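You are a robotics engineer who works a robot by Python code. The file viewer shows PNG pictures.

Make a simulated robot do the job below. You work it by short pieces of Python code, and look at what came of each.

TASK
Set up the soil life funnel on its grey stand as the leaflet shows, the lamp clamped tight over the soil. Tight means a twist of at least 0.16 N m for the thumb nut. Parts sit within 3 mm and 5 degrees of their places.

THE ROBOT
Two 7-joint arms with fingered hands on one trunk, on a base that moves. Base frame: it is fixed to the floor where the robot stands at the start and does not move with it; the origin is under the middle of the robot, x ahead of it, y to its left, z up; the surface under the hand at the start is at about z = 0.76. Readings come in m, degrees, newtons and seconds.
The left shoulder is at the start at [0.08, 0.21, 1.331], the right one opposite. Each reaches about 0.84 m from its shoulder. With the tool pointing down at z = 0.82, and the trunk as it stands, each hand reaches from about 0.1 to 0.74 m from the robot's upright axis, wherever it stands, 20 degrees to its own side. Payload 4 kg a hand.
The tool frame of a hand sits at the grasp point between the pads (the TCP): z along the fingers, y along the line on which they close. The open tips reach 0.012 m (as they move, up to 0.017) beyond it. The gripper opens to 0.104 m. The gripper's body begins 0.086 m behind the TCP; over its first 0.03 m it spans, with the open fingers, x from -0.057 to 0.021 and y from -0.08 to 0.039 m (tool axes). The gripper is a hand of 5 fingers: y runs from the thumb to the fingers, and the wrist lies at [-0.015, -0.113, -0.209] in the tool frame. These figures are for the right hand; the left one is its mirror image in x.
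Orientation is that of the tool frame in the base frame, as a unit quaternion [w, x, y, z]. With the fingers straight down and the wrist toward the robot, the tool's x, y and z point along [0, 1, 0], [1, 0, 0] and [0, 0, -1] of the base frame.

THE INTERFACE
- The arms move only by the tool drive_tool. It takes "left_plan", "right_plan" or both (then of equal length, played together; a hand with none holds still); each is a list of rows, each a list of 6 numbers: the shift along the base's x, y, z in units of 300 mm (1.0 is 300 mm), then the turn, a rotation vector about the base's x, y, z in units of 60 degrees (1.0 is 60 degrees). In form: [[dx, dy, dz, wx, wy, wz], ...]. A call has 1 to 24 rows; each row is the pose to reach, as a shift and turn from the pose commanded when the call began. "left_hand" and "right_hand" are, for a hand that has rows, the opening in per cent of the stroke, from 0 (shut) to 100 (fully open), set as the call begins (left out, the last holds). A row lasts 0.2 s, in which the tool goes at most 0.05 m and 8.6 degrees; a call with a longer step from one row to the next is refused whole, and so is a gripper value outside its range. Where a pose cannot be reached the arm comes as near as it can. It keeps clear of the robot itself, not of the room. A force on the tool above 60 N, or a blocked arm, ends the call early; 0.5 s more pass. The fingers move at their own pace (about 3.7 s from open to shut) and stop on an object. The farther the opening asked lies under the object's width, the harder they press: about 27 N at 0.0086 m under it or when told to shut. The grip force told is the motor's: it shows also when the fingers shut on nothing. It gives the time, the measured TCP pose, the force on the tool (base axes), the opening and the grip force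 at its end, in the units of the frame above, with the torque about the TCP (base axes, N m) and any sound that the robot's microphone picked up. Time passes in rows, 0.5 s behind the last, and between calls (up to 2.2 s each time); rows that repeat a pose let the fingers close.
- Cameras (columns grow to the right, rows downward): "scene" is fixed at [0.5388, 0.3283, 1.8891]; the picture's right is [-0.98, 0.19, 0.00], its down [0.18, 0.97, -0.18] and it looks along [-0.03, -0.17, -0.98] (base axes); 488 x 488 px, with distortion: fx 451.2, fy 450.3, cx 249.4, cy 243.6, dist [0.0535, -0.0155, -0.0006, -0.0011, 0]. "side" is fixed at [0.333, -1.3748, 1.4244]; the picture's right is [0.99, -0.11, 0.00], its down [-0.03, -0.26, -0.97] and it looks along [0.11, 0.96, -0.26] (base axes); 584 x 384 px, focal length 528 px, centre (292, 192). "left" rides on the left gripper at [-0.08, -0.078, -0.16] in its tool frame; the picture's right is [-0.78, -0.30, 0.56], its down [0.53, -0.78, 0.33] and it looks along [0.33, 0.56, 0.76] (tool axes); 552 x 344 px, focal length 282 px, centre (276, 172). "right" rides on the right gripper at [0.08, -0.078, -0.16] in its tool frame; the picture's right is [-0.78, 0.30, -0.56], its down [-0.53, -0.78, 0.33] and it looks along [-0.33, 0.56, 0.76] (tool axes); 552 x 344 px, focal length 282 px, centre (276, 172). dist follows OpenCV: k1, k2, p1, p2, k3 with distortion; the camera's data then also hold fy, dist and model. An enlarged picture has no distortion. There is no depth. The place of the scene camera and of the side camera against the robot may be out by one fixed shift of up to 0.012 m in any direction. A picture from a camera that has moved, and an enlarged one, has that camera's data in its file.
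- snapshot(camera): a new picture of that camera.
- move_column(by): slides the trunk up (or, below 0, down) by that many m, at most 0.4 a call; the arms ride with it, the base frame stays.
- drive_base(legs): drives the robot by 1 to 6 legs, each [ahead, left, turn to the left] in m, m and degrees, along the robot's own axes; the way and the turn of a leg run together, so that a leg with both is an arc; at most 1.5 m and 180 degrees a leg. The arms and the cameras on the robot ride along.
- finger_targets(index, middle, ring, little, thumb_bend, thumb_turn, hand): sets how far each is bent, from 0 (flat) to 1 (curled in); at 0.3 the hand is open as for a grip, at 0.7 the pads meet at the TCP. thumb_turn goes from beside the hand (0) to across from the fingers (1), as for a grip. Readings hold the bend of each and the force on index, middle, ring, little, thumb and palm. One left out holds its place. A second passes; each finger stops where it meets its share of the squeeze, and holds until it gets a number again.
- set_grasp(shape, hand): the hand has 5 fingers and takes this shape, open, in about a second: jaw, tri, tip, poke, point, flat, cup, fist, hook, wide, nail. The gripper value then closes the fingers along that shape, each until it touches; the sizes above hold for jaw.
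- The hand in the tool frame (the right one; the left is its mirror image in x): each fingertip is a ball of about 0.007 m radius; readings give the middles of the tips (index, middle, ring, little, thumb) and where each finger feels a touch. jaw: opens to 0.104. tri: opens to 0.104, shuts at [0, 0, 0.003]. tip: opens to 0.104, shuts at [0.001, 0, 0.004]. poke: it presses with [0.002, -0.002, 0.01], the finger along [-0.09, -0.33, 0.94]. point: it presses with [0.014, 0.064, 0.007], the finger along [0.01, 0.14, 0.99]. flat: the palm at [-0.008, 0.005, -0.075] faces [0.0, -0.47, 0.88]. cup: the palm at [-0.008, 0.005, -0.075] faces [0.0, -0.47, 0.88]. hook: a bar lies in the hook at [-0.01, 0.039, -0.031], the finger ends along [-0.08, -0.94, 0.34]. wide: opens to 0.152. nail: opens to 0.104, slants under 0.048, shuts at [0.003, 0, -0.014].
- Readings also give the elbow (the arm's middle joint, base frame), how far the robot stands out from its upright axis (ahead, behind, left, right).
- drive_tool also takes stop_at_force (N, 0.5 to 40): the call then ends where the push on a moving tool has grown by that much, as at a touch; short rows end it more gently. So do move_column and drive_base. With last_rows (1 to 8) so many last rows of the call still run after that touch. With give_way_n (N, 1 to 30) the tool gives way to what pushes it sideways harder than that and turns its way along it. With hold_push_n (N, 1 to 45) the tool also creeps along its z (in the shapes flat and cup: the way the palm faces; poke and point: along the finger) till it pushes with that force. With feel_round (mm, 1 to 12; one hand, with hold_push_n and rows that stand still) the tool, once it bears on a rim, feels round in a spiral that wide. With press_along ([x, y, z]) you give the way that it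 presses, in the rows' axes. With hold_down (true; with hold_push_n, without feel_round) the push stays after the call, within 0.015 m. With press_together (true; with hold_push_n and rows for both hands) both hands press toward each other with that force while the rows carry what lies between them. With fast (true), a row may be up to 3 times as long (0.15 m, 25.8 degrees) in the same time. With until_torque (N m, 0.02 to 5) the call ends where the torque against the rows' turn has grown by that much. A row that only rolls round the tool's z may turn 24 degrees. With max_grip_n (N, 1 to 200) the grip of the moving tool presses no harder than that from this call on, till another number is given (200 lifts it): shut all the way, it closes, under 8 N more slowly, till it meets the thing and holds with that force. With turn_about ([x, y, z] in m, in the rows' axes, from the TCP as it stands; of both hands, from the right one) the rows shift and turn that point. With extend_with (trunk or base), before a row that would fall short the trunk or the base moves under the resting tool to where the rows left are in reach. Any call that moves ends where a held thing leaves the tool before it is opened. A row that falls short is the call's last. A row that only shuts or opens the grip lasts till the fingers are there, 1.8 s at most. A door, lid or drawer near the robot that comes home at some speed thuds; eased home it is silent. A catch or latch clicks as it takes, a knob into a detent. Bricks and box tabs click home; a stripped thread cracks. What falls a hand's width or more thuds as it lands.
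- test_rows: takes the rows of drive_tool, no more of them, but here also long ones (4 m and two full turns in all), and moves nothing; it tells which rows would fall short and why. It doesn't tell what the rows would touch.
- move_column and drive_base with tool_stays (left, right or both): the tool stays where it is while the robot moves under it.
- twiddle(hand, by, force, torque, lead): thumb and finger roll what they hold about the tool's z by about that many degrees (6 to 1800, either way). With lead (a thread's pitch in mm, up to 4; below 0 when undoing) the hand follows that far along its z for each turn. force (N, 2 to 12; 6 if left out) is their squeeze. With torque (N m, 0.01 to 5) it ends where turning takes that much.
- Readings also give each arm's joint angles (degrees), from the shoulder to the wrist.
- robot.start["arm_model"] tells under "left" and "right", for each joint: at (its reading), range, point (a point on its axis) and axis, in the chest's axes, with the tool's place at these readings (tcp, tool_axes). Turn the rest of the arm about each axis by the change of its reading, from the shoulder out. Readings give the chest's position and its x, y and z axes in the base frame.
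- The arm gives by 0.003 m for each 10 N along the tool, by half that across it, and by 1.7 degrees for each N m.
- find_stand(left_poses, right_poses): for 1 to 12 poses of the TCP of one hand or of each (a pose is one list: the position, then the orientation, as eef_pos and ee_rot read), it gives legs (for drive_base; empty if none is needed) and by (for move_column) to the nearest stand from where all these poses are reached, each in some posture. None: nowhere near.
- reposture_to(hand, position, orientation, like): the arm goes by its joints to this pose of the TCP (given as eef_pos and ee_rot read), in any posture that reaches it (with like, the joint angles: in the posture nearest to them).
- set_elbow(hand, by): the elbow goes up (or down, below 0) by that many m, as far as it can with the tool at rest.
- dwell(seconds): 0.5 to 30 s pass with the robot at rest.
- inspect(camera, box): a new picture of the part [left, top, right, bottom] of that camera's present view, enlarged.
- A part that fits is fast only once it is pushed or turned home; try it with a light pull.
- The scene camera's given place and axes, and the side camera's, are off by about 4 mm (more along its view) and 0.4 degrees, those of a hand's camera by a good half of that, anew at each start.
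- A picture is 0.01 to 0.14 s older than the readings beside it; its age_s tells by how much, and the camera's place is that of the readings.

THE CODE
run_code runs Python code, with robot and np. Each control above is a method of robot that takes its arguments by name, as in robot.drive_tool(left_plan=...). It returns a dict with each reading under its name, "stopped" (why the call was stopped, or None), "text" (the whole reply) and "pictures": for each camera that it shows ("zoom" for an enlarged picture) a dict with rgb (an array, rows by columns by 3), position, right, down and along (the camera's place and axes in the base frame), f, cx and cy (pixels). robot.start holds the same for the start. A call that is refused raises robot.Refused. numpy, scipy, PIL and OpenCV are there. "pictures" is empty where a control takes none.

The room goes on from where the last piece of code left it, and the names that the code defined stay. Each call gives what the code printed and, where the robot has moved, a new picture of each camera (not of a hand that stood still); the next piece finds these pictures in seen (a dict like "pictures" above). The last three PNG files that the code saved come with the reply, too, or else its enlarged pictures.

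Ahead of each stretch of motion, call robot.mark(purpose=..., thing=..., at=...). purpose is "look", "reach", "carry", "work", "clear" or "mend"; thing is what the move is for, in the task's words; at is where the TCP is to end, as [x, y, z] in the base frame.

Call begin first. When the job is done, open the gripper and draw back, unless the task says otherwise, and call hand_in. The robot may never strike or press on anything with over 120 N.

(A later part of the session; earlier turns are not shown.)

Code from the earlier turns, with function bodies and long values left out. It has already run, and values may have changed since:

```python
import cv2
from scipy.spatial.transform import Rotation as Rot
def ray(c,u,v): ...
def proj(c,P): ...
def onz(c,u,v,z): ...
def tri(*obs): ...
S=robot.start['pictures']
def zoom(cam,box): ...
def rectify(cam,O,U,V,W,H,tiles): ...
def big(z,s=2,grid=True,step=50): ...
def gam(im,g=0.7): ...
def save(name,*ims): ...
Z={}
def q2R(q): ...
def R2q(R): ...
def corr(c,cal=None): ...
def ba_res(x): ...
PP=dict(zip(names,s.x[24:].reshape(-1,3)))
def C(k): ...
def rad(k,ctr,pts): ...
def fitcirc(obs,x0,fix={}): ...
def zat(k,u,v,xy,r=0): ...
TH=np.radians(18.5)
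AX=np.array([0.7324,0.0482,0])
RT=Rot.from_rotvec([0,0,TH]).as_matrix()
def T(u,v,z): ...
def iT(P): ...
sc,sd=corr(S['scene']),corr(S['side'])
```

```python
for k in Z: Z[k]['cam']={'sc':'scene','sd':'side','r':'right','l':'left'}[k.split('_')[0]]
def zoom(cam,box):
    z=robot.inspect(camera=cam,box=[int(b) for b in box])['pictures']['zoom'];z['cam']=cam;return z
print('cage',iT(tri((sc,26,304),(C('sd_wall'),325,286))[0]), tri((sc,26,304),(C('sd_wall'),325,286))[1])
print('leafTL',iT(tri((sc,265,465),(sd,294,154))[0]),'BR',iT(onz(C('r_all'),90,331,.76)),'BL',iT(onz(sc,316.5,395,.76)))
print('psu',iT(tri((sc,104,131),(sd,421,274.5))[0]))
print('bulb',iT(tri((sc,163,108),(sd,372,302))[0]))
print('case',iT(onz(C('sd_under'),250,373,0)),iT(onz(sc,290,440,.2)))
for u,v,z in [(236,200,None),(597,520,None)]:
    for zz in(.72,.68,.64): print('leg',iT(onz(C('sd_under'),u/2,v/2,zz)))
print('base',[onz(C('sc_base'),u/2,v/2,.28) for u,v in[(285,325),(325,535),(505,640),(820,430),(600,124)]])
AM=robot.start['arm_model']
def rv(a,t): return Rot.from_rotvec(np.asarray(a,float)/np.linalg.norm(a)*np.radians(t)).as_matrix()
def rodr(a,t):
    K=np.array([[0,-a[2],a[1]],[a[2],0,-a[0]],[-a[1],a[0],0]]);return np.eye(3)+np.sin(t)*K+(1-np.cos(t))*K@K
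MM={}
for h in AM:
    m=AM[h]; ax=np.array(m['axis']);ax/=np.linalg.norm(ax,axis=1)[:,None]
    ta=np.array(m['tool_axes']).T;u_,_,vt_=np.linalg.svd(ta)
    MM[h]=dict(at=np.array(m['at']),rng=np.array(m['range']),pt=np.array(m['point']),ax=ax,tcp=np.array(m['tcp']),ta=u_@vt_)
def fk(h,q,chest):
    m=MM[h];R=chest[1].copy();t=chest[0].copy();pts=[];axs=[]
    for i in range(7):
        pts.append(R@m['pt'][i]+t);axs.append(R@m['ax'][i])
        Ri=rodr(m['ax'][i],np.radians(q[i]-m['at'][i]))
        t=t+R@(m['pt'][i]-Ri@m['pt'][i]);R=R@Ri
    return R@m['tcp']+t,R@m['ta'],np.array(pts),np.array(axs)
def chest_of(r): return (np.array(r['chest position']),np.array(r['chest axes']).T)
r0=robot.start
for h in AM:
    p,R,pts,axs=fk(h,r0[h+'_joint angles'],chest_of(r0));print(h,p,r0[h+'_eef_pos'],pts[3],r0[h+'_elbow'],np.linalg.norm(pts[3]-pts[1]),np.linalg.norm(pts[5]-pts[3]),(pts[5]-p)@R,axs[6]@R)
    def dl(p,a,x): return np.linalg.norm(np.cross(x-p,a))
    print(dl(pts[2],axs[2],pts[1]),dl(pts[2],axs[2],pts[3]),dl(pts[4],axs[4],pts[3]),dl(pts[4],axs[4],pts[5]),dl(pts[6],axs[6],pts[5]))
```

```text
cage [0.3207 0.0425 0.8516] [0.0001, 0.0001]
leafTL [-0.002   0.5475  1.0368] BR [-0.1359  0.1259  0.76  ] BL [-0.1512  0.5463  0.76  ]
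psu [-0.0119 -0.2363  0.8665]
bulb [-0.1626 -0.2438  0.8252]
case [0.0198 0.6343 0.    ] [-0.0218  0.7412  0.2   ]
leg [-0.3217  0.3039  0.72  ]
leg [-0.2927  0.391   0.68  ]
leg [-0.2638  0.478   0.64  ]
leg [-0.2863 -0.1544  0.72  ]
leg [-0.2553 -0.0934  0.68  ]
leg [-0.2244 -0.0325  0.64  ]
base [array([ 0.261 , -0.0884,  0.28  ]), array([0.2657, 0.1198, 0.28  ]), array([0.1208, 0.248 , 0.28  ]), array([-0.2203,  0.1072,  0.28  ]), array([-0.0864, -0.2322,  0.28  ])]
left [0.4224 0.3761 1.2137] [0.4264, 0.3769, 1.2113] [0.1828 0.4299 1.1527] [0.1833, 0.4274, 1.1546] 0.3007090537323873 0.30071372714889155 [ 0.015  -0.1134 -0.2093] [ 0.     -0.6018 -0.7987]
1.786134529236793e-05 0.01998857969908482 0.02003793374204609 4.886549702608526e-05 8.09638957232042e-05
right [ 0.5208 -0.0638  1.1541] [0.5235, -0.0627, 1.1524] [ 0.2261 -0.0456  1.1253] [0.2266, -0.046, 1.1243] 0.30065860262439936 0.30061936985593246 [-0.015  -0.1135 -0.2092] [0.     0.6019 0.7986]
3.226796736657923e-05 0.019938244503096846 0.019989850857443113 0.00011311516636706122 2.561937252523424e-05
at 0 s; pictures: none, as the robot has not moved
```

```python
def down(psi):
    y=RT@np.array([np.cos(np.radians(psi)),np.sin(np.radians(psi)),0]);z=np.array([0,0,-1.]);return np.stack([np.cross(y,z),y,z],1)
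def yz(y,z):
    z=RT@np.array(z,float);z/=np.linalg.norm(z);y=RT@np.array(y,float);y-=z*(y@z);y/=np.linalg.norm(y);return np.stack([np.cross(y,z),y,z],1)
def cs(a): return np.cos(np.radians(a)),np.sin(np.radians(a))
def sideg(h,phi,tilt):
    c,s=cs(phi);ct,st=cs(tilt);sg=1 if h=='left' else -1
    return yz([-s*sg,c*sg,0],[c*ct,s*ct,-st])
def mkchest(u,v,head,z): return (T(u,v,z),Rot.from_rotvec([0,0,TH+np.radians(head)]).as_matrix())
def swivel(h,pts):
    s,e,w=pts[1],pts[3],pts[5];n=(w-s)/np.linalg.norm(w-s);d=np.array([0,0,-1.]);d=d-n*(d@n);d/=np.linalg.norm(d)
    o=np.cross(n,d)*(1 if h=='left' else -1)
    return np.degrees(np.arctan2((e-s)@o,(e-s)@d))
def ik(h,p,R,chest,q0,sw=None,it=60):
    m=MM[h];q=np.array(q0,float);lo,hi=m['rng'].T
    for i in range(it):
        pp,RR,pts,axs=fk(h,q,chest)
        e=np.r_[p-pp,0.3*cv2.Rodrigues(R@RR.T)[0].ravel()]
        J=np.vstack([np.cross(axs,pp-pts).T,0.3*axs.T])
        if sw is not None:
            s,el,w=pts[1],pts[3],pts[5];n=(w-s)/np.linalg.norm(w-s)
            s0=swivel(h,pts);row=np.zeros(7)
            for j in range(4):
                P2=pts.copy()
                for k in(3,5):
                    if k>j:P2[k]=pts[k]+1e-4*np.cross(axs[j],pts[k]-pts[j])
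                row[j]=np.radians(swivel(h,P2)-s0)/1e-4
            J=np.vstack([J,0.03*row]);e=np.r_[e,0.03*np.radians((sw-s0+180)%360-180)]
        if np.linalg.norm(e)<1e-4:break
        dq=J.T@np.linalg.solve(J@J.T+1e-5*np.eye(len(e)),e)
        dq=np.degrees(dq);dq*=min(1,20/np.abs(dq).max())
        q=np.clip(q+dq,lo,hi)
    pp,RR,pts,axs=fk(h,q,chest)
    return q,np.linalg.norm(np.r_[p-pp,0.3*cv2.Rodrigues(R@RR.T)[0].ravel()])
def sdbox(P,lo,hi):
    c=(np.array(lo)+hi)/2;hw=(np.array(hi)-lo)/2;d=np.abs(P-c)-hw
    return np.linalg.norm(np.maximum(d,0),axis=-1)+np.minimum(d.max(-1),0)
def sdcyl(P,u,v,r,z0,z1):
    d=np.stack([np.hypot(P[...,0]-u,P[...,1]-v)-r,np.abs(P[...,2]-(z0+z1)/2)-(z1-z0)/2],-1)
    return np.linalg.norm(np.maximum(d,0),axis=-1)+np.minimum(d.max(-1),0)
def sdleaf(P):
    a=np.array([-0.142,0,0.76]);b=np.array([0.012,0,1.03]);L=np.linalg.norm(b-a);e=(b-a)/L;n=np.array([e[2],0,-e[0]])
    Q=np.stack([(P-a)@e,P[...,1],(P-a)@n],-1)
    return np.minimum(sdbox(Q,[0,.125,-.008],[L,.55,.008]),sdbox(P,[-.02,.16,.76],[.05,.52,.92]))
ENV={'table':lambda P:sdbox(P,[-.31,-1.2,.72],[.272,.572,.76]),'leaflet':sdleaf,'cage':lambda P:sdbox(P,[.318,.04,0],[.45,2,.86]),
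'wall':lambda P:0.39-P[...,0],'psu':lambda P:sdbox(P,[-.03,-.45,.76],[.2,-.23,.885]),'bulbs':lambda P:sdbox(P,[-.19,-.43,.76],[-.14,-.22,.83]),
'sbase':lambda P:sdbox(P,[-.07,-.1,.76],[.123,.1,.775]),'post':lambda P:sdbox(P,[.084,-.011,.76],[.106,.011,1.094]),
'ring':lambda P:sdcyl(P,0,0,.069,.95,.958),
'funnel0':lambda P:np.minimum.reduce([sdcyl(P,-.219,-.0455,r,.76,z) for r,z in[(.065,.783),(.056,.8),(.045,.82),(.033,.84),(.022,.86),(.009,.917)]]),
'sieve0':lambda P:sdcyl(P,-.233,.4145,.057,.76,.805),
'lamp0':lambda P:np.minimum.reduce([sdcyl(P,.163,.2875,r,.76,z) for r,z in[(.06,.765),(.05,.785),(.04,.80),(.03,.818),(.02,.863)]]+[sdbox(P,[.152,.179,.76],[.18,.26,.794])])}
def seg(a,b,r,n): return [(np.array(a)+(np.array(b)-a)*t,r) for t in np.linspace(0,1,n)]
def hand_spheres(h,op=0.06):
    s=[];g=op/2+.007
    for x,zt in[(.006,.003),(-.011,.004),(-.028,0),(-.043,-.015)]:
        kx=x*1.15+.004
        s+=seg([x,g,zt],[kx,g*.5+.035,-.035],.009,4)+seg([kx,g*.5+.035,-.035],[kx,.03,-.078],.011,4)+seg([kx,.03,-.078],[kx*.6-.006,-.04,-.125],.015,5)
    s+=seg([0,-g,.002],[0,-.04,-.07],.011,5)+seg([0,-.04,-.07],[0,-.035,-.1],.018,2)
    s+=seg([-.015,-.06,-.138],[-.015,-.113,-.209],.04,4)+[(np.array([.086,-.088,-.174]),.027)]+seg([.02,-.09,-.18],[.08,-.09,-.18],.012,3)
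    P=np.array([a for a,b in s]);r=np.array([b for a,b in s])
    if h=='left':P[:,0]*=-1
    return P,r
def arm_spheres(h,q,chest):
    p,R,pts,axs=fk(h,q,chest)
    s=seg(pts[1],pts[3],.045,10)+seg(pts[3],pts[5],.04,14)+seg(pts[3]-.025*axs[3],pts[3]+.025*axs[3],.052,2)+seg(pts[5]-.025*axs[5],pts[5]+.025*axs[5],.04,2)
    return np.array([a for a,b in s]),np.array([b for a,b in s])
def clear(P,r,skip=()):
    Q=iT(P);d={k:(f(Q)-r).min() for k,f in ENV.items() if k not in skip};k=min(d,key=d.get);return k,round(float(d[k]),3)
def hclear(h,p,R,op=.06,skip=()):
    P,r=hand_spheres(h,op);return clear(P@R.T+p,r,skip)
def scan(h,p,R,chest,sws=(0,20,40,60,80,100),skip=()):
    out=[];q0=MM[h]['at']
    for sw in sws:
        q,e=ik(h,p,R,chest,q0,sw)
        if e<.002:
            q0=q
            out.append(f"   sw{sw} q={np.round(q).astype(int).tolist()} {clear(*arm_spheres(h,q,chest),skip)} ez={fk(h,q,chest)[2][3][2]:.2f}")
    return '\n'.join(out)
for h in AM: print(h,swivel(h,fk(h,r0[h+'_joint angles'],chest_of(r0))[2]))
import time
t=time.time()
for st in [(-.45,.22,-18.5,1.33),(-.42,.22,-30,1.33),(-.42,.22,-45,1.33),(-.42,.22,-45,1.28),(-.40,.22,-45,1.36)]:
    ch=mkchest(*st);print('STAND',st)
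    for psi in(0,-30,-60):
        print(' nut',psi,hclear('left',T(.2246,.1306,.772),down(psi),.045,('table',)));print(scan('left',T(.2246,.1306,.772),down(psi),ch,(0,40,80)))
print(time.time()-t)
```

```text
left 24.82032111598154
right -23.797874097839284
STAND (-0.45, 0.22, -18.5, 1.33)
 nut 0 ('post', 0.018)

 nut -30 ('cage', 0.017)
   sw0 q=[-5, 51, 0, 5, 11, -20, -16] ('leaflet', -0.018) ez=1.13
   sw40 q=[-3, 52, -41, 5, 47, -20, -11] ('leaflet', -0.012) ez=1.13
   sw80 q=[-2, 54, -82, 5, 85, -18, -9] ('leaflet', -0.002) ez=1.15
 nut -60 ('cage', 0.018)

STAND (-0.42, 0.22, -30, 1.33)
 nut 0 ('post', 0.018)
   sw0 q=[-1, 29, 0, 42, -28, -42, 47] ('leaflet', -0.041) ez=1.06
   sw40 q=[22, 36, -57, 42, -4, -46, 67] ('leaflet', -0.037) ez=1.08
   sw80 q=[26, 50, -98, 42, 19, -44, 86] ('leaflet', 0.003) ez=1.14
 nut -30 ('cage', 0.017)
   sw0 q=[7, 28, 0, 43, 8, -35, -12] ('leaflet', -0.043) ez=1.06
   sw40 q=[31, 35, -58, 43, 23, -31, 14] ('leaflet', -0.034) ez=1.08
   sw80 q=[36, 50, -99, 43, 36, -24, 41] ('leaflet', 0.011) ez=1.14
 nut -60 ('cage', 0.018)
   sw0 q=[14, 37, 0, 31, 36, -45, -65] ('leaflet', -0.03) ez=1.08
   sw40 q=[29, 41, -50, 31, 67, -37, -55] ('leaflet', -0.012) ez=1.10
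   sw80 q=[33, 51, -92, 31, 105, -26, -54] ('leaflet', 0.028) ez=1.14
STAND (-0.42, 0.22, -45, 1.33)
 nut 0 ('post', 0.018)
   sw0 q=[18, 18, 0, 57, -23, -44, 39] ('leaflet', -0.04) ez=1.04
   sw40 q=[56, 29, -71, 57, -6, -48, 65] ('leaflet', -0.045) ez=1.07
   sw80 q=[57, 48, -107, 57, 13, -47, 90] ('leaflet', 0.009) ez=1.14
 nut -30 ('cage', 0.017)
   sw0 q=[27, 18, 0, 57, 12, -39, -19] ('leaflet', -0.044) ez=1.04
   sw40 q=[66, 30, -71, 57, 23, -34, 11] ('leaflet', -0.042) ez=1.07
   sw80 q=[66, 48, -107, 57, 27, -25, 46] ('leaflet', 0.013) ez=1.14
 nut -60 ('cage', 0.018)
   sw0 q=[34, 26, 0, 46, 35, -52, -66] ('leaflet', -0.044) ez=1.05
   sw40 q=[61, 34, -60, 46, 62, -40, -52] ('leaflet', -0.026) ez=1.08
   sw80 q=[65, 49, -100, 46, 95, -25, -47] ('leaflet', 0.029) ez=1.14
STAND (-0.42, 0.22, -45, 1.28)
 nut 0 ('post', 0.018)
   sw0 q=[18, 17, 0, 68, -20, -53, 34] ('leaflet', -0.047) ez=0.99
   sw40 q=[62, 31, -74, 68, -2, -57, 61] ('leaflet', -0.044) ez=1.02
   sw80 q=[61, 53, -107, 68, 17, -54, 87] ('leaflet', 0.002) ez=1.11
 nut -30 ('cage', 0.017)
   sw0 q=[27, 17, 0, 68, 10, -49, -16] ('leaflet', -0.042) ez=0.99
   sw40 q=[71, 31, -74, 68, 23, -43, 13] ('leaflet', -0.046) ez=1.02
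   sw80 q=[71, 53, -107, 68, 30, -33, 46] ('leaflet', 0.003) ez=1.11
 nut -60 ('cage', 0.018)
   sw0 q=[34, 24, 0, 58, 32, -61, -60] ('leaflet', -0.04) ez=1.00
   sw40 q=[67, 35, -64, 58, 57, -47, -42] ('leaflet', -0.046) ez=1.03
   sw80 q=[70, 54, -102, 58, 84, -29, -32] ('leaflet', 0.008) ez=1.11
STAND (-0.4, 0.22, -45, 1.36)
 nut 0 ('post', 0.018)
   sw0 q=[16, 16, 0, 54, -27, -39, 45] ('leaflet', -0.039) ez=1.07
   sw40 q=[56, 27, -73, 54, -10, -45, 70] ('leaflet', -0.031) ez=1.09
   sw80 q=[56, 45, -109, 54, 8, -45, 95] ('leaflet', 0.017) ez=1.15
 nut -30 ('cage', 0.017)
   sw0 q=[26, 16, 0, 54, 12, -34, -19] ('leaflet', -0.047) ez=1.07
   sw40 q=[66, 27, -74, 54, 19, -29, 14] ('leaflet', -0.028) ez=1.09
   sw80 q=[66, 45, -109, 54, 20, -23, 54] ('leaflet', 0.022) ez=1.15
 nut -60 ('cage', 0.018)
   sw0 q=[34, 24, 0, 44, 38, -48, -70] ('leaflet', -0.032) ez=1.08
   sw40 q=[61, 31, -62, 44, 65, -36, -56] ('leaflet', -0.01) ez=1.10
   sw80 q=[64, 46, -102, 44, 98, -22, -51] ('leaflet', 0.04) ez=1.15
0.3615419864654541
at 0 s; pictures: none, as the robot has not moved
```

```python
CUP=iT([.4859,.0463,0]);FUN=iT([.5391,-.0645,0]);SV=iT([.3797,.3673,0]);LAMP=iT([.7959,.3726,0]);NUT=iT([.9040,.2434,0]);STUD=iT(PP['stud'])
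print(CUP,FUN,SV,LAMP,NUT,STUD)
def handover(M,az,el):
    c,s=cs(az);ce,se=cs(el);a=np.array([c*ce,s*ce,-se])
    RR=yz([c*se,s*se,ce],a);RL=yz([s,-c,0],-a)
    return (T(*(np.array(M)-0.13*a)),RR),(T(*(np.array(M)-0.007*a)),RL)
HR,HL=handover([-.25,.12,1.04],71.5,25)
poses=[('left','cup pick',T(CUP[0],CUP[1],.812),sideg('left',-45,30),.08,('table',)),
('left','cup over',T(0,0,.845),sideg('left',-35,30),.05,()),
('left','cup place',T(0,0,.826),sideg('left',-35,30),.07,()),
('right','fun pick',T(FUN[0],FUN[1],.892),down(55),.05,('funnel0',)),
('right','ho',*HR,.02,()),('left','ho',*HL,.14,()),
('left','fun over',T(0,0,1.125),down(-45),.11,()),('left','fun place',T(0,0,.974),down(-45),.14,('ring',)),
('left','sieve pick',T(SV[0],SV[1],.796),down(-45),.14,('sieve0',)),]
for st in [(-.60,.152,-18.5,1.33),(-.60,.152,-18.5,1.28)]:
    ch=mkchest(*st);print('STAND',st)
    for h,n,p,R,op,sk in poses:
        print(h,n,hclear(h,p,R,op,sk));print(scan(h,p,R,ch,(-20,20,60)))
print(robot.test_rows(left_plan=[[0,0,-.5,0,0,0]])['text'])
```

```text
[-0.2344  0.0764  0.    ] [-0.2191 -0.0455  0.    ] [-0.2332  0.4145  0.    ] [0.1632 0.2875 0.    ] [0.2247 0.1307 0.    ] [0.0953 0.0008 1.093 ]
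STAND (-0.6, 0.152, -18.5, 1.33)
left cup pick ('funnel0', 0.033)

left cup over ('funnel0', 0.016)

left cup place ('funnel0', 0.012)

right fun pick ('ring', 0.078)
   sw-20 q=[-54, 19, 61, 88, 20, -91, -79] ('funnel0', 0.169) ez=1.04
   sw20 q=[43, 19, -61, 88, 47, -76, -56] ('funnel0', 0.172) ez=1.04
   sw60 q=[52, 46, -98, 88, 69, -52, -39] ('funnel0', 0.172) ez=1.12
right ho ('funnel0', 0.168)
   sw20 q=[-91, -15, 91, 94, 117, -87, -86] ('funnel0', 0.207) ez=1.04
   sw60 q=[-101, -44, 71, 94, 150, -66, -107] ('funnel0', 0.21) ez=1.12
left ho ('sieve0', 0.107)
   sw-20 q=[56, -22, -20, 83, 102, -93, -12] ('sieve0', 0.095) ez=1.06
   sw20 q=[-19, -22, 20, 83, 135, -70, -24] ('sieve0', 0.099) ez=1.06
left fun over ('post', 0.03)
   sw-20 q=[-27, 56, 24, 74, -8, -91, -23] ('leaflet', 0.24) ez=1.15
   sw20 q=[2, 56, -24, 74, 24, -88, 0] ('leaflet', 0.202) ez=1.15
   sw60 q=[21, 73, -65, 74, 54, -73, 19] ('leaflet', 0.208) ez=1.23
left fun place ('post', -0.002)
   sw-20 q=[-29, 41, 30, 67, -4, -70, -26] ('leaflet', 0.117) ez=1.09
   sw20 q=[4, 41, -29, 67, 22, -67, -3] ('leaflet', 0.12) ez=1.09
   sw60 q=[21, 59, -74, 67, 45, -55, 18] ('leaflet', 0.124) ez=1.17
left sieve pick ('leaflet', 0.014)

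STAND (-0.6, 0.152, -18.5, 1.28)
left cup pick ('funnel0', 0.033)

left cup over ('funnel0', 0.016)
   sw20 q=[-13, 25, -36, 52, -56, -63, 168] ('funnel0', 0.015) ez=1.00
left cup place ('funnel0', 0.012)
   sw20 q=[-16, 26, -34, 47, -58, -61, 172] ('funnel0', 0.012) ez=1.00
right fun pick ('ring', 0.078)
   sw-20 q=[-49, 21, 55, 95, 19, -99, -74] ('funnel0', 0.161) ez=1.00
   sw20 q=[38, 21, -56, 95, 47, -83, -50] ('funnel0', 0.172) ez=1.00
   sw60 q=[51, 50, -94, 95, 69, -58, -34] ('funnel0', 0.172) ez=1.09
right ho ('funnel0', 0.168)
   sw-20 q=[-56, 16, 80, 101, 93, -114, -69] ('funnel0', 0.207) ez=0.99
   sw20 q=[81, 17, -81, 101, 118, -84, -77] ('funnel0', 0.207) ez=0.99
   sw60 q=[79, 47, -104, 101, 150, -62, -100] ('funnel0', 0.209) ez=1.08
left ho ('sieve0', 0.107)
   sw-20 q=[55, -25, -20, 95, 102, -91, -4] ('sieve0', 0.092) ez=1.02
   sw20 q=[-18, -25, 20, 95, 132, -64, -17] ('sieve0', 0.097) ez=1.02
left fun over ('post', 0.03)
   sw-20 q=[-26, 63, 23, 73, -9, -97, -22] ('funnel0', 0.226) ez=1.13
   sw20 q=[1, 62, -22, 73, 26, -93, 1] ('leaflet', 0.178) ez=1.13
   sw60 q=[19, 78, -61, 73, 57, -78, 19] ('leaflet', 0.185) ez=1.21
left fun place ('post', -0.002)
   sw-20 q=[-29, 45, 28, 71, -5, -78, -25] ('leaflet', 0.117) ez=1.06
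   sw20 q=[4, 45, -28, 71, 22, -74, -2] ('leaflet', 0.12) ez=1.06
   sw60 q=[22, 63, -72, 71, 47, -61, 18] ('leaflet', 0.125) ez=1.14
left sieve pick ('leaflet', 0.014)

every row is in reach
left fingertips at the last pose, as now bent (base frame): [[0.482, 0.37, 1.06], [0.483, 0.387, 1.059], [0.484, 0.404, 1.063], [0.481, 0.419, 1.082], [0.365, 0.376, 1.061]]
at 0 s; pictures: scene, side
```

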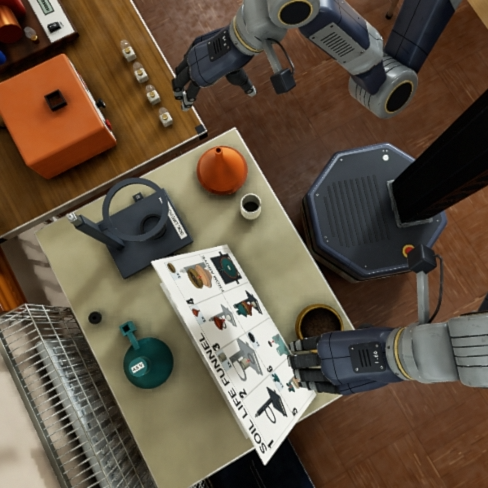

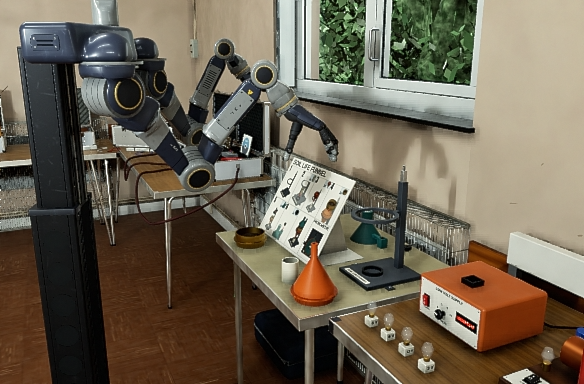

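```python
from scipy.spatial.transform import Slerp
from scipy.ndimage import gaussian_filter1d
def ang(R1,R2): return np.degrees(Rot.from_matrix(R1@R2.T).magnitude())
def dense(wps,blend=0.6):
    L=[0]
    for (p,R),(p2,R2) in zip(wps,wps[1:]): L.append(L[-1]+max(np.linalg.norm(p2-p)/.05,ang(R2,R)/8.6,1e-3))
    L=np.array(L);N=400;s=np.linspace(0,L[-1],N)
    P=np.stack([np.interp(s,L,[w[0][i] for w in wps]) for i in range(3)],1)
    Q=Slerp(L,Rot.from_matrix([w[1] for w in wps]))(s).as_quat()
    for i in range(1,N):
        if Q[i]@Q[i-1]<0:Q[i]*=-1
    X=np.c_[P,Q]
    if blend and len(wps)>2:
        Xp=np.vstack([2*X[0]-X[:0:-1],X,2*X[-1]-X[-2::-1]])
        X=gaussian_filter1d(Xp,blend/L[-1]*N,axis=0)[N-1:2*N-1]
    return X[:,:3],Rot.from_quat(X[:,3:])
def path(wps,n=None,v=.04,w=7.,blend=.6,ease=True):
    P,Q=dense(wps,blend)
    d=np.maximum(np.linalg.norm(np.diff(P,axis=0),axis=1)/v,np.degrees((Q[1:]*Q[:-1].inv()).magnitude())/w);L=np.r_[0,np.cumsum(d+1e-9)]
    if n is None:n=int(np.ceil(L[-1]+(2 if ease else 0)))
    wt=np.ones(n)
    if ease:
        for i,f in enumerate([.33,.67]):
            if i<n: wt[i]=min(wt[i],f);wt[-1-i]=min(wt[-1-i],f)
    s=np.cumsum(wt)/wt.sum()*L[-1];s[-1]=L[-1]
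    Pn=np.stack([np.interp(s,L,P[:,i]) for i in range(3)],1);Rn=Slerp(L,Q)(s).as_matrix()
    return list(zip(Pn,Rn))
def follow(h,poses,q,chest,op=.06,skip=(),sw=None,show=False):
    worst=('',9);worsth=('',9);emax=0;dmax=0;qs=[]
    for p,R in poses:
        q2,e=ik(h,p,R,chest,q,sw);dmax=max(dmax,np.abs(q2-q).max());q=q2;emax=max(emax,e);qs.append(q)
        c=clear(*arm_spheres(h,q,chest),[k for k in skip if k.endswith('0')]);ch_=hclear(h,p,R,op,skip)
        if c[1]<worst[1]:worst=c
        if ch_[1]<worsth[1]:worsth=ch_
        if show:print('    ',iT(p),np.round(q).astype(int),round(e,4),c,ch_)
    pts=fk(h,q,chest)[2]
    print(f"  {h} n={len(poses)} q={np.round(q).astype(int).tolist()} sw={swivel(h,pts):.0f} err={emax:.4f} dq={dmax:.0f} arm={worst} hand={worsth} minq2={min(abs(x[1]) for x in qs):.0f} minq6={min(abs(x[5]) for x in qs):.0f} elbow={iT(pts[3])}")
    return q
def meas(r,h): return np.array(r[h+'_eef_pos']),q2R(r[h+'_ee_rot'])
L0=meas(r0,'left');R0=meas(r0,'right');print(iT(L0[0]),iT(R0[0]),iT(r0['chest position']))
HR,HL=handover([-.22,.10,1.07],71.5,25)
for st in [(-.706,.188,-18.5,1.33),(-.706,.188,-18.5,1.22),(-.66,.172,-18.5,1.22),(-.66,.172,-18.5,1.33)]:
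  for sw in (None,):
    ch=mkchest(*st);print('STAND',st,sw)
    dP=ch[0]-np.array(r0['chest position'])
    q=np.array(r0['left_joint angles']);Rc=sideg('left',-48,33);g=T(CUP[0],CUP[1],.812)
    pre=g-.09*Rc[:,2]
    q=follow('left',path([(L0[0]+dP,L0[1]),(pre,Rc),(g,Rc)]),q,ch,.08,sw=sw)
    q=follow('left',path([(g,Rc),(g+[0,0,.035],Rc),(T(0,0,.845),Rc),(T(0,0,.826),Rc)]),q,ch,.05,sw=sw)
    q=follow('left',path([(T(0,0,.826),Rc),(T(-.2,.1,.87),Rc),(HL[0]-.05*HL[1][:,2],HL[1]),HL]),q,ch,.08,sw=sw)
    q=follow('left',path([HL,(T(0,0,1.125),down(-70)),(T(0,0,.974),down(-70))]),q,ch,.13,('ring',),sw=sw)
    q=follow('left',path([(T(0,0,.974),down(-70)),(T(-.02,0,1.05),down(-70)),(T(-.2,.15,1.0),down(-70)),(T(SV[0],SV[1],.88),down(-70)),(T(SV[0],SV[1],.796),down(-70))]),q,ch,.14,('ring','sieve0'),sw=sw)
    q=np.array(r0['right_joint angles']);Rf=down(40)
    q=follow('right',path([(R0[0]+dP,R0[1]),(T(FUN[0],FUN[1],.96),Rf),(T(FUN[0],FUN[1],.892),Rf)]),q,ch,.05,('funnel0',),sw=sw)
    q=follow('right',path([(T(FUN[0],FUN[1],.892),Rf),(T(FUN[0],FUN[1],1.05),Rf),HR]),q,ch,.05,('funnel0',),sw=sw)
```

```text
[-0.1859  0.4088  1.2113] [-0.2333 -0.0389  1.1524] [-0.706   0.1878  1.3307]
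STAND (-0.706, 0.188, -18.5, 1.33) None
  left n=16 q=[73, -29, -65, 63, 36, 21, 11] sw=-57 err=0.0001 dq=15 arm=('table', 0.154) hand=('table', 0.015) minq2=3 minq6=0 elbow=[-0.6717  0.2467  1.0729]
  left n=9 q=[107, -41, -91, 33, -16, 16, 33] sw=-71 err=0.3402 dq=13 arm=('funnel0', 0.12) hand=('leaflet', 0.002) minq2=31 minq6=13 elbow=[-0.5916  0.1642  1.1045]
  left n=20 q=[-107, -22, 87, 70, -21, 53, 151] sw=36 err=0.3152 dq=63 arm=('sieve0', 0.103) hand=('leaflet', -0.013) minq2=13 minq6=1 elbow=[-0.5164  0.4655  1.0533]
  left n=23 q=[-107, -66, 91, 73, -110, 48, 172] sw=74 err=0.4870 dq=8 arm=('sieve0', 0.122) hand=('post', 0.016) minq2=23 minq6=45 elbow=[-0.4244  0.595   1.2071]
  left n=19 q=[-85, -42, 80, 67, -93, 57, 95] sw=64 err=0.4811 dq=8 arm=('leaflet', 0.171) hand=('post', 0.019) minq2=42 minq6=49 elbow=[-0.5373  0.5632  1.1101]
  right n=12 q=[-30, 31, 40, 69, 14, -78, -68] sw=-23 err=0.0000 dq=8 arm=('ring', 0.247) hand=('ring', 0.079) minq2=31 minq6=78 elbow=[-0.563   0.0044  1.0658]
  right n=16 q=[-17, 38, 49, 65, 76, -115, -83] sw=-32 err=0.0001 dq=8 arm=('bulbs', 0.245) hand=('ring', 0.078) minq2=32 minq6=80 elbow=[-0.5257 -0.0254  1.0856]
STAND (-0.706, 0.188, -18.5, 1.22) None
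  left n=16 q=[76, -52, -53, 89, -9, 4, 32] sw=-81 err=0.0001 dq=15 arm=('table', 0.155) hand=('table', 0.015) minq2=3 minq6=0 elbow=[-0.7104  0.1629  1.0456]
  left n=9 q=[107, -56, -79, 53, 1, 4, 2] sw=-82 err=0.2470 dq=9 arm=('funnel0', 0.081) hand=('leaflet', 0.002) minq2=54 minq6=0 elbow=[-0.5929  0.1098  1.0573]
  left n=20 q=[70, 12, -73, 91, 124, -48, 4] sw=15 err=0.2225 dq=15 arm=('funnel0', 0.079) hand=('leaflet', -0.013) minq2=4 minq6=1 elbow=[-0.5462  0.4172  0.9259]
  left n=23 q=[-4, 86, -76, 4, 104, -61, -51] sw=76 err=0.0345 dq=14 arm=('leaflet', 0.084) hand=('post', 0.016) minq2=15 minq6=47 elbow=[-0.2835  0.2643  1.1944]
  left n=19 q=[97, 61, -107, 86, 97, -55, -70] sw=80 err=0.0001 dq=17 arm=('leaflet', 0.112) hand=('post', 0.019) minq2=61 minq6=54 elbow=[-0.5315  0.6251  1.0814]
  right n=12 q=[-31, 39, 40, 81, 9, -95, -62] sw=-25 err=0.0000 dq=6 arm=('ring', 0.248) hand=('ring', 0.079) minq2=39 minq6=95 elbow=[-0.5297  0.014   0.9779]
  right n=16 q=[-19, 47, 49, 76, 77, -115, -64] sw=-35 err=0.0094 dq=12 arm=('bulbs', 0.244) hand=('ring', 0.078) minq2=40 minq6=97 elbow=[-0.491  -0.0194  1.0049]
STAND (-0.66, 0.172, -18.5, 1.22) None
  left n=16 q=[63, -53, -47, 94, 17, 7, 13] sw=-82 err=0.0001 dq=18 arm=('sieve0', 0.143) hand=('table', 0.015) minq2=7 minq6=1 elbow=[-0.7064  0.1826  1.0483]
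  left n=9 q=[107, -55, -77, 59, 14, 3, -8] sw=-81 err=0.1527 dq=9 arm=('funnel0', 0.035) hand=('leaflet', 0.002) minq2=54 minq6=0 elbow=[-0.5466  0.0967  1.0528]
  left n=20 q=[60, -7, -46, 100, 104, -65, 12] sw=-7 err=0.1263 dq=9 arm=('funnel0', 0.041) hand=('leaflet', -0.013) minq2=6 minq6=0 elbow=[-0.5679  0.322   0.9245]
  left n=23 q=[12, 78, -68, 40, 83, -62, -30] sw=65 err=0.0001 dq=9 arm=('leaflet', 0.082) hand=('post', 0.016) minq2=2 minq6=59 elbow=[-0.2291  0.3298  1.1504]
  left n=19 q=[107, 63, -113, 93, 98, -54, -73] sw=84 err=0.0156 dq=13 arm=('leaflet', 0.115) hand=('post', 0.019) minq2=56 minq6=54 elbow=[-0.5313  0.6166  1.0919]
  right n=12 q=[-37, 31, 42, 93, 12, -99, -59] sw=-22 err=0.0000 dq=6 arm=('table', 0.226) hand=('ring', 0.078) minq2=31 minq6=99 elbow=[-0.5223  0.0054  0.9563]
  right n=16 q=[-14, 34, 35, 89, 92, -107, -58] sw=-20 err=0.0231 dq=18 arm=('table', 0.221) hand=('ring', 0.078) minq2=33 minq6=101 elbow=[-0.5    -0.0538  0.9619]
STAND (-0.66, 0.172, -18.5, 1.33) None
  left n=16 q=[43, -23, -56, 69, 66, 32, -1] sw=-43 err=0.0001 dq=20 arm=('table', 0.153) hand=('table', 0.015) minq2=9 minq6=8 elbow=[-0.6422  0.3083  1.0578]
  left n=9 q=[107, -38, -91, 40, 0, 16, 25] sw=-66 err=0.2201 dq=25 arm=('funnel0', 0.075) hand=('leaflet', 0.002) minq2=22 minq6=15 elbow=[-0.5453  0.1596  1.0951]
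  left n=20 q=[-107, -42, 55, 78, 24, 53, 120] sw=73 err=0.1950 dq=33 arm=('funnel0', 0.076) hand=('leaflet', -0.013) minq2=21 minq6=0 elbow=[-0.4114  0.5262  1.1172]
  left n=23 q=[-107, -63, 92, 78, -114, 50, 172] sw=71 err=0.4307 dq=19 arm=('leaflet', 0.111) hand=('post', 0.016) minq2=35 minq6=44 elbow=[-0.3819  0.5741  1.1945]
  left n=19 q=[-72, -43, 71, 74, -93, 57, 92] sw=68 err=0.4262 dq=9 arm=('leaflet', 0.156) hand=('post', 0.019) minq2=43 minq6=52 elbow=[-0.5359  0.5551  1.1161]
  right n=12 q=[-38, 22, 43, 81, 18, -80, -64] sw=-17 err=0.0000 dq=8 arm=('ring', 0.247) hand=('ring', 0.078) minq2=22 minq6=80 elbow=[-0.5658 -0.0085  1.0462]
  right n=16 q=[-24, 29, 53, 77, 83, -115, -78] sw=-27 err=0.0001 dq=8 arm=('bulbs', 0.244) hand=('ring', 0.078) minq2=22 minq6=82 elbow=[-0.5204 -0.0243  1.0624]
at 0 s; pictures: none, as the robot has not moved
```

```python
def wrap(a): return (np.asarray(a)+180)%360-180
def iks(h,p,R,chest,sw):
    m=MM[h];old=m['rng'].copy();m['rng']=np.array([[-400,400],[0,180],[-400,400],[2,147],[-900,900],[-900,900],[-900,900.]])
    q,e=ik(h,p,R,chest,[sw*.6,45,-sw,80,0,-60,0],sw,100);m['rng']=old
    if e>.002:return []
    q=wrap(q);q2=q.copy();q2[4]=wrap(q[4]+180);q2[5]=-q[5];q2[6]=wrap(q[6]+180)
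    return [x for x in(q,q2) if (x>=old[:,0]).all() and (x<=old[:,1]).all()]
def scan2(h,p,R,ch,sws):
    for sw in sws: print('     sw',sw,[np.round(q).astype(int).tolist() for q in iks(h,p,R,ch,sw)])
for st in [(-.66,.172,-18.5,1.25),(-.66,.172,-18.5,1.15)]:
    ch=mkchest(*st);print('STAND',st)
    for h,phi in(('left',-45),('right',45)):
        for n,p in(('pick',T(CUP[0],CUP[1],.812)),('place',T(0,0,.83))):
            print(' ',h,n);scan2(h,p,sideg(h,phi,33),ch,(-25,25,50,75))
    print('  HR');scan2('right',*HR,ch,(-25,25,50,75))
    print('  HL');scan2('left',*HL,ch,(-25,25,50,75))
    print('  Lover');scan2('left',T(0,0,1.125),down(-70),ch,(25,50,75))
    print('  Lsieve');scan2('left',T(SV[0],SV[1],.796),down(-70),ch,(25,50,75))
```

```text
STAND (-0.66, 0.172, -18.5, 1.25)
  left pick
     sw -25 []
     sw 25 [[57, 18, -129, 87, -52, -79, 170], [57, 18, -129, 87, 128, 79, -10]]
     sw 50 [[32, 32, -125, 87, 146, 91, 2]]
     sw 75 [[16, 45, -130, 87, -15, -98, -162]]
  left place
     sw -25 [[-43, 33, 39, 47, -85, -30, 144], [-43, 33, 39, 47, 95, 30, -36]]
     sw 25 [[-7, 33, -38, 47, -48, -48, 156], [-7, 33, -38, 47, 132, 48, -24]]
     sw 50 [[3, 41, -69, 47, -31, -55, 166], [3, 41, -69, 47, 149, 55, -14]]
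     sw 75 []
  right pick
     sw -25 []
     sw 25 [[74, 19, -133, 88, -52, -35, 147], [74, 19, -133, 88, 128, 35, -33]]
     sw 50 [[48, 32, -127, 88, -46, -48, 164], [48, 32, -127, 88, 134, 48, -16]]
     sw 75 [[30, 46, -132, 88, 142, 60, 0]]
  right place
     sw -25 [[-34, 36, 35, 42, 26, -14, 17], [-34, 36, 35, 42, -154, 14, -163]]
     sw 25 [[-4, 36, -36, 42, -11, -11, 103]]
     sw 50 [[5, 43, -66, 42, -26, -14, 142], [5, 43, -66, 42, 154, 14, -38]]
     sw 75 [[7, 52, -91, 42, -30, -18, 170], [7, 52, -91, 42, 150, 18, -10]]
  HR
     sw -25 [[-21, 34, 46, 87, 87, -112, -63], [-21, 34, 46, 87, -93, 112, 117]]
     sw 25 [[43, 34, -46, 87, 124, -79, -72], [43, 34, -46, 87, -56, 79, 108]]
     sw 50 [[55, 49, -74, 87, 146, -67, -85], [55, 49, -74, 87, -34, 67, 95]]
     sw 75 [[58, 65, -94, 87, -8, 61, 78]]
  HL
     sw -25 [[-89, 18, 116, 95, 94, -79, 8], [-89, 18, 116, 95, -86, 79, -172]]
     sw 25 [[107, 18, -116, 95, 138, -47, -9], [107, 18, -116, 95, -42, 47, 171]]
     sw 50 [[89, 35, -116, 95, -7, 39, 146]]
     sw 75 [[75, 51, -124, 95, -149, -43, -61], [75, 51, -124, 95, 31, 43, 119]]
  Lover
     sw 25 [[1, 81, -25, 38, 48, -85, -32], [1, 81, -25, 38, -132, 85, 148]]
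     sw 50 [[8, 86, -49, 38, 72, -78, -28], [8, 86, -49, 38, -108, 78, 152]]
     sw 75 [[12, 93, -73, 38, 95, -70, -27], [12, 93, -73, 38, -85, 70, 153]]
  Lsieve
     sw 25 []
     sw 50 []
     sw 75 []
STAND (-0.66, 0.172, -18.5, 1.15)
  left pick
     sw -25 []
     sw 25 [[53, 20, -122, 105, -47, -89, 154], [53, 20, -122, 105, 133, 89, -26]]
     sw 50 [[32, 38, -119, 105, -30, -102, 169], [32, 38, -119, 105, 150, 102, -11]]
     sw 75 [[18, 55, -124, 105, -10, -109, -171]]
  left place
     sw -25 [[-49, 35, 42, 66, -63, -39, 115], [-49, 35, 42, 66, 117, 39, -65]]
     sw 25 [[-1, 35, -41, 66, -35, -60, 138], [-1, 35, -41, 66, 145, 60, -42]]
     sw 50 [[10, 46, -71, 66, -20, -66, 151], [10, 46, -71, 66, 160, 66, -29]]
     sw 75 [[13, 59, -94, 66, -5, -69, 165]]
  right pick
     sw -25 []
     sw 25 [[70, 21, -126, 107, -32, -47, 125], [70, 21, -126, 107, 148, 47, -55]]
     sw 50 [[47, 38, -121, 107, -30, -57, 147], [47, 38, -121, 107, 150, 57, -33]]
     sw 75 [[32, 55, -126, 107, -25, -67, 167], [32, 55, -126, 107, 155, 67, -13]]
  right place
     sw -25 [[-40, 37, 39, 62, 4, -31, 39]]
     sw 25 [[2, 37, -39, 62, 4, -29, 89]]
     sw 50 [[13, 47, -69, 62, 2, -29, 115]]
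     sw 75 [[16, 60, -92, 62, 0, -28, 142]]
  HR
     sw -25 [[-15, 44, 37, 92, 89, -108, -46], [-15, 44, 37, 92, -91, 108, 134]]
     sw 25 [[37, 44, -38, 92, 125, -74, -56], [37, 44, -38, 92, -55, 74, 124]]
     sw 50 [[52, 58, -64, 92, 147, -62, -70], [52, 58, -64, 92, -33, 62, 110]]
     sw 75 [[57, 75, -84, 92, -5, 56, 90]]
  HL
     sw -25 [[-75, 20, 99, 110, 86, -76, 28], [-75, 20, 99, 110, -94, 76, -152]]
     sw 25 [[94, 20, -99, 110, 123, -37, 16], [94, 20, -99, 110, -57, 37, -164]]
     sw 50 [[85, 40, -106, 110, -14, 24, 163]]
     sw 75 [[76, 60, -114, 110, -139, -29, -62], [76, 60, -114, 110, 41, 29, 118]]
  Lover
     sw 25 [[-2, 97, -24, 24, 50, -89, -33], [-2, 97, -24, 24, -130, 89, 147]]
     sw 50 [[3, 100, -48, 24, 74, -85, -31], [3, 100, -48, 24, -106, 85, 149]]
     sw 75 [[5, 105, -71, 24, 98, -79, -30], [5, 105, -71, 24, -82, 79, 150]]
  Lsieve
     sw 25 [[102, 26, -62, 101, 63, -104, -72], [102, 26, -62, 101, -117, 104, 108]]
     sw 50 []
     sw 75 []
at 0 s; pictures: none, as the robot has not moved
```

```python
SHAPE={'left':'wide','right':'tri'}
def hand_spheres(h,op=0.06):
    s=[];g=op/2+.007
    ncurl={'tri':2,'tip':1,'nail':1}.get(SHAPE[h],4)
    for i,(x,zt) in enumerate([(.006,.003),(-.011,.004),(-.028,0),(-.043,-.015)]):
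        kx=x*1.15+.004
        if i<ncurl: s+=seg([x,g,zt],[kx,g*.7+.022,-.035],.009,4)+seg([kx,g*.7+.022,-.035],[kx,.03,-.078],.011,4)
        else: s+=seg([kx,.01,-.03],[kx,.03,-.078],.011,4)+seg([kx,.01,-.03],[kx,-.02,-.045],.01,3)
        s+=seg([kx,.03,-.078],[kx*.6-.006,-.04,-.125],.015,5)
    s+=seg([0,-g,.002],[0,-.04,-.07],.011,5)+seg([0,-.04,-.07],[0,-.035,-.1],.018,2)
    s+=seg([-.015,-.06,-.138],[-.015,-.113,-.209],.04,4)+[(np.array([.086,-.088,-.174]),.027)]+seg([.02,-.09,-.18],[.08,-.09,-.18],.012,3)
    P=np.array([a for a,b in s]);r=np.array([b for a,b in s])
    if h=='left':P[:,0]*=-1
    return P,r
g=T(CUP[0],CUP[1],.810)
for phi in(-10,0,10,20,30):
    Rc=sideg('right',phi,35)
    print(phi,'pick',hclear('right',g,Rc,.075,('table',)),'mid',hclear('right',T(-.13,.05,.85),Rc,.05),'over',hclear('right',T(0,0,.842),Rc,.05),'place',hclear('right',T(0,0,.824),Rc,.07,('sbase',)))
for st in [(-.65,.169,-18.5,1.22),(-.65,.169,-18.5,1.16)]:
    ch=mkchest(*st);print('STAND',st)
    for n,p,phi in(('pick',g,10),('place',T(0,0,.824),15)):
        for sw in(0,20,40,60):
            for q in iks('right',p,sideg('right',phi,35),ch,sw)[:1]:
                print(n,sw,np.round(q).astype(int),clear(*arm_spheres('right',q,ch)))
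    for psi in(0,-30):
        print('  Lsieve',psi);scan2('left',T(SV[0],SV[1],.796),down(psi),ch,(-25,25,50,75))
    print('  Lover');scan2('left',T(0,0,1.125),down(-65),ch,(0,25,50))
    print('  Lplace');print(scan('left',T(0,0,.974),down(-65),ch,(0,25,50)))
```

```text
-10 pick ('funnel0', 0.015) mid ('funnel0', 0.037) over ('leaflet', 0.018) place ('leaflet', 0.013)
0 pick ('funnel0', 0.012) mid ('funnel0', 0.022) over ('ring', 0.031) place ('table', 0.033)
10 pick ('funnel0', 0.012) mid ('funnel0', 0.01) over ('ring', 0.031) place ('table', 0.033)
20 pick ('funnel0', 0.01) mid ('funnel0', 0.002) over ('ring', 0.031) place ('table', 0.033)
30 pick ('funnel0', 0.006) mid ('funnel0', -0.001) over ('funnel0', 0.012) place ('funnel0', 0.007)
STAND (-0.65, 0.169, -18.5, 1.22)
pick 0 [-63   4   0  82 -63 -77 155] ('table', 0.148)
pick 20 [  3  14 -82  82 -49 -88 163] ('table', 0.149)
pick 40 [  4  27 -97  82 147  97  -8] ('table', 0.151)
pick 60 [  -1   40 -108   82  164  102    4] ('table', 0.154)
place 0 [-34  35   0  44 -61 -44 142] ('funnel0', 0.054)
place 20 [-21  37 -28  44 -46 -50 148] ('funnel0', 0.047)
place 40 [-12  42 -54  44 -32 -55 156] ('funnel0', 0.04)
place 60 [ -8  49 -76  44 -18 -58 164] ('funnel0', 0.036)
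  Lsieve 0
     sw -25 [[-77, 25, 140, 116, 12, -72, -52]]
     sw 25 []
     sw 50 []
     sw 75 []
  Lsieve -30
     sw -25 [[-45, 20, 117, 108, 19, -95, -83], [-45, 20, 117, 108, -161, 95, 97]]
     sw 25 []
     sw 50 []
     sw 75 []
  Lover
     sw 0 [[-8, 80, 0, 43, 22, -93, -32], [-8, 80, 0, 43, -158, 93, 148]]
     sw 25 [[2, 82, -25, 43, 46, -88, -24], [2, 82, -25, 43, -134, 88, 156]]
     sw 50 [[9, 88, -48, 43, 68, -80, -19], [9, 88, -48, 43, -112, 80, 161]]
  Lplace
   sw0 q=[-8, 62, 0, 48, 23, -80, -37] ('leaflet', 0.103) ez=1.06
   sw25 q=[3, 64, -28, 48, 44, -75, -28] ('leaflet', 0.104) ez=1.08
   sw50 q=[12, 71, -54, 48, 64, -67, -22] ('leaflet', 0.105) ez=1.11
STAND (-0.65, 0.169, -18.5, 1.16)
pick 0 [-63   5  -1  92 -61 -83 145] ('table', 0.147)
pick 20 [  2  16 -79  92 -47 -94 153] ('table', 0.148)
pick 40 [   4   30  -95   92  -32 -103  164] ('table', 0.15)
place 0 [-34  35   0  56 -52 -50 129] ('funnel0', 0.052)
place 20 [-18  38 -30  56 -39 -57 137] ('funnel0', 0.043)
place 40 [ -8  44 -56  56 -26 -62 147] ('funnel0', 0.033)
place 60 [ -3  53 -77  56 -13 -65 156] ('funnel0', 0.027)
  Lsieve 0
     sw -25 [[-67, 24, 127, 125, 8, -84, -48]]
     sw 25 []
     sw 50 []
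     sw 75 []
  Lsieve -30
     sw -25 [[-32, 21, 102, 116, 17, -106, -77], [-32, 21, 102, 116, -163, 106, 103]]
     sw 25 []
     sw 50 []
     sw 75 []
  Lover
     sw 0 [[-8, 90, 0, 36, 22, -95, -31], [-8, 90, 0, 36, -158, 95, 149]]
     sw 25 [[0, 92, -24, 36, 47, -91, -24], [0, 92, -24, 36, -133, 91, 156]]
     sw 50 [[6, 96, -47, 36, 70, -84, -20], [6, 96, -47, 36, -110, 84, 160]]
  Lplace
   sw0 q=[-8, 68, 0, 48, 22, -87, -34] ('leaflet', 0.103) ez=1.03
   sw25 q=[3, 70, -27, 48, 44, -81, -26] ('leaflet', 0.105) ez=1.04
   sw50 q=[11, 77, -52, 48, 66, -73, -20] ('leaflet', 0.106) ez=1.08
at 0 s; pictures: none, as the robot has not moved
```

```python
ch=(np.array(r0['chest position'])+[0,0,-.16],np.eye(3))
Rf=down(25);gf=T(FUN[0],FUN[1],.892)
for M,az in(([-.22,.10,1.07],60),([-.21,.08,1.06],68)):
    HR,HL=handover(M,az,25);print(M,az)
    q=iks('right',gf+[0,0,.08],Rf,ch,35)[0];print(np.round(q))
    q=follow('right',path([(gf+[0,0,.08],Rf),(gf,Rf)]),q,ch,.05,('funnel0',))
    q=follow('right',path([(gf,Rf),(gf+[0,0,.13],Rf),HR]),q,ch,.05,('funnel0',))
    Rc=sideg('right',55,35)
    q=follow('right',path([HR,(HR[0]-.06*HR[1][:,2],HR[1]),(g-.09*Rc[:,2],Rc),(g,Rc)]),q,ch,.08,('funnel0',))
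    q=follow('right',path([(g,Rc),(g+[0,0,.04],Rc),(T(0,0,.85),Rc),(T(0,0,.824),Rc)]),q,ch,.05,('funnel0',))
    q=np.array(r0['left_joint angles'])
    q=follow('left',path([(L0[0]+[0,0,-.16],L0[1]),(HL[0]-.08*HL[1][:,2],HL[1]),HL]),q,ch,.15,('funnel0',))
    q=follow('left',path([HL,(T(-.14,.22,1.12),down(-45))]),q,ch,.11,('funnel0',))
```

```text
[-0.22, 0.1, 1.07] 60
[ 22.  55. -44.  91.  49. -90.  -3.]
  right n=5 q=[25, 45, -49, 90, 43, -81, -9] sw=33 err=0.0000 dq=4 arm=('table', 0.249) hand=('ring', 0.099) minq2=45 minq6=81 elbow=[-0.5624 -0.1865  0.9489]
  right n=16 q=[25, 33, -18, 97, 106, -75, -53] sw=10 err=0.0000 dq=6 arm=('table', 0.25) hand=('ring', 0.099) minq2=33 minq6=75 elbow=[-0.5958 -0.1427  0.9091]
  right n=18 q=[21, -2, -45, 96, 10, -33, 54] sw=-2 err=0.0001 dq=12 arm=('table', 0.153) hand=('table', 0.019) minq2=1 minq6=33 elbow=[-0.7264 -0.0335  0.8712]
  right n=9 q=[2, 53, -52, 35, 56, -16, 49] sw=43 err=0.0001 dq=13 arm=('ring', 0.098) hand=('sbase', 0.018) minq2=0 minq6=16 elbow=[-0.4889 -0.1322  0.979 ]
  left n=20 q=[20, 15, -13, 90, 109, -66, 23] sw=4 err=0.0000 dq=7 arm=('leaflet', 0.078) hand=('leaflet', 0.062) minq2=15 minq6=66 elbow=[-0.5094  0.367   0.8762]
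  left n=19 q=[37, 76, -35, 90, 62, -106, 6] sw=38 err=0.0001 dq=4 arm=('sieve0', 0.108) hand=('leaflet', 0.1) minq2=16 minq6=67 elbow=[-0.2976  0.4628  1.0853]
[-0.21, 0.08, 1.06] 68
[ 22.  55. -44.  91.  49. -90.  -3.]
  right n=5 q=[25, 45, -49, 90, 43, -81, -9] sw=33 err=0.0000 dq=4 arm=('table', 0.249) hand=('ring', 0.099) minq2=45 minq6=81 elbow=[-0.5624 -0.1865  0.9489]
  right n=16 q=[22, 42, -15, 79, 112, -85, -61] sw=10 err=0.0000 dq=6 arm=('bulbs', 0.239) hand=('ring', 0.099) minq2=42 minq6=81 elbow=[-0.5612 -0.1605  0.9343]
  right n=19 q=[19, -2, -43, 96, 10, -33, 55] sw=-2 err=0.0001 dq=13 arm=('table', 0.153) hand=('table', 0.019) minq2=1 minq6=33 elbow=[-0.7263 -0.0341  0.8712]
  right n=9 q=[1, 52, -48, 35, 55, -17, 47] sw=41 err=0.0001 dq=13 arm=('ring', 0.097) hand=('sbase', 0.018) minq2=0 minq6=17 elbow=[-0.4901 -0.1281  0.9757]
  left n=20 q=[19, 12, -16, 92, 108, -54, 18] sw=4 err=0.0000 dq=8 arm=('sieve0', 0.073) hand=('leaflet', 0.056) minq2=12 minq6=54 elbow=[-0.5251  0.3672  0.8736]
  left n=19 q=[38, 77, -36, 90, 63, -105, 6] sw=39 err=0.0001 dq=5 arm=('sieve0', 0.109) hand=('ring', 0.092) minq2=13 minq6=56 elbow=[-0.2983  0.4672  1.0884]
at 0 s; pictures: none, as the robot has not moved
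```

```python
LAST={'r':r0}
def rep(r,hs=('left','right'),tips=False):
    LAST['r']=r
    print('t',r['time'],'stopped',r['stopped'],'base',r['robot x, y, heading'],'chest',r['chest position'])
    known=set(r.keys())
    for ln in r['text'].split('\n'):
        if ln.split(':')[0] not in robot.start: print('  >',ln)
    for h in hs:
        p,R=meas(r,h);pts=fk(h,r[h+'_joint angles'],chest_of(r))[2]
        print(f" {h} T={iT(p)} F={r[h+'_contact_force']} M={r[h+'_wrist_torque']} w={r[h+'_gripper_width']} gf={r[h+'_finger_force']} ff={r[h+'_finger forces']} q={r[h+'_joint angles']} sw={swivel(h,pts):.0f}")
        if h in CMD: print('    off cmd',(p-CMD[h][0])@RT,np.degrees(Rot.from_matrix(R@CMD[h][1].T).as_rotvec())@RT)
        if tips: print('    bend',r[h+'_bend'],'tips',r[h+'_fingertips'])
CMD={}
def L(x): return [float(a) for a in x]
robot.mark(purpose='reach',thing='funnel',at=L(gf))
r=robot.set_grasp(shape='tri',hand='right');rep(r,('right',),True)
r=robot.reposture_to(hand='right',position=L(gf+[0,0,.08+.16]),orientation=R2q(Rf),like=[24,58,-50,91,54,-87,0]);rep(r)
r=robot.move_column(by=-.16);rep(r)
```

```text
t 0.9 stopped None base [-0.006, 0.0019, -0.0] chest [0.0033, 0.0022, 1.3307]
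 right T=[-0.2336 -0.0391  1.1525] F=[0.5, 0.3, 0.7] M=[0.0, 0.02, -0.01] w=0.1022 gf=0.0 ff=[0.0, 0.0, 0.1, 0.1, 0.0, 0.0] q=[-45.5, 50.1, 31.5, 100.4, -34.0, -102.4, -4.4] sw=-24
    bend [0.31, 0.3, 0.93, 0.92, 0.3, 0.97] tips [[0.0089, 0.0575, 0.0029], [-0.0084, 0.0589, 0.0036], [-0.0251, -0.0071, -0.0537], [-0.0372, -0.0088, -0.0547], [-0.0003, -0.059, 0.0026]]
t 4.4 stopped None base [-0.006, 0.0019, -0.0] chest [0.0037, 0.0009, 1.3306]
 left T=[-0.1878  0.4093  1.2123] F=[0.4, -0.4, 0.1] M=[-0.05, 0.03, -0.01] w=0.1037 gf=0.1 ff=[0.0, 0.1, 0.0, 0.0, 0.1, 0.1] q=[62.7, 56.9, -28.5, 111.2, 52.6, -115.4, 4.8] sw=25
 right T=[-0.2189 -0.0448  1.1332] F=[-0.1, -0.8, -0.5] M=[-0.02, -0.02, -0.01] w=0.1022 gf=0.1 ff=[0.0, 0.0, 0.0, 0.0, 0.1, 0.0] q=[25.9, 59.1, -51.3, 92.1, 53.4, -86.6, 0.1] sw=42
t 6.9 stopped None base [-0.006, 0.0019, -0.0] chest [0.002, 0.0006, 1.1717]
 left T=[-0.1889  0.4094  1.053 ] F=[-0.4, -0.3, -0.7] M=[-0.01, -0.05, -0.04] w=0.1037 gf=0.1 ff=[0.0, 0.0, 0.1, 0.0, 0.0, 0.0] q=[62.7, 57.0, -28.3, 111.2, 52.7, -115.5, 4.8] sw=25
 right T=[-0.2192 -0.0459  0.9731] F=[0.4, 0.0, 0.6] M=[-0.03, 0.0, -0.04] w=0.1022 gf=0.1 ff=[0.0, 0.0, 0.1, 0.0, 0.1, 0.0] q=[25.9, 59.2, -51.2, 92.0, 53.4, -86.7, 0.1] sw=42
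at 7 s; pictures: scene, right, left, side
```

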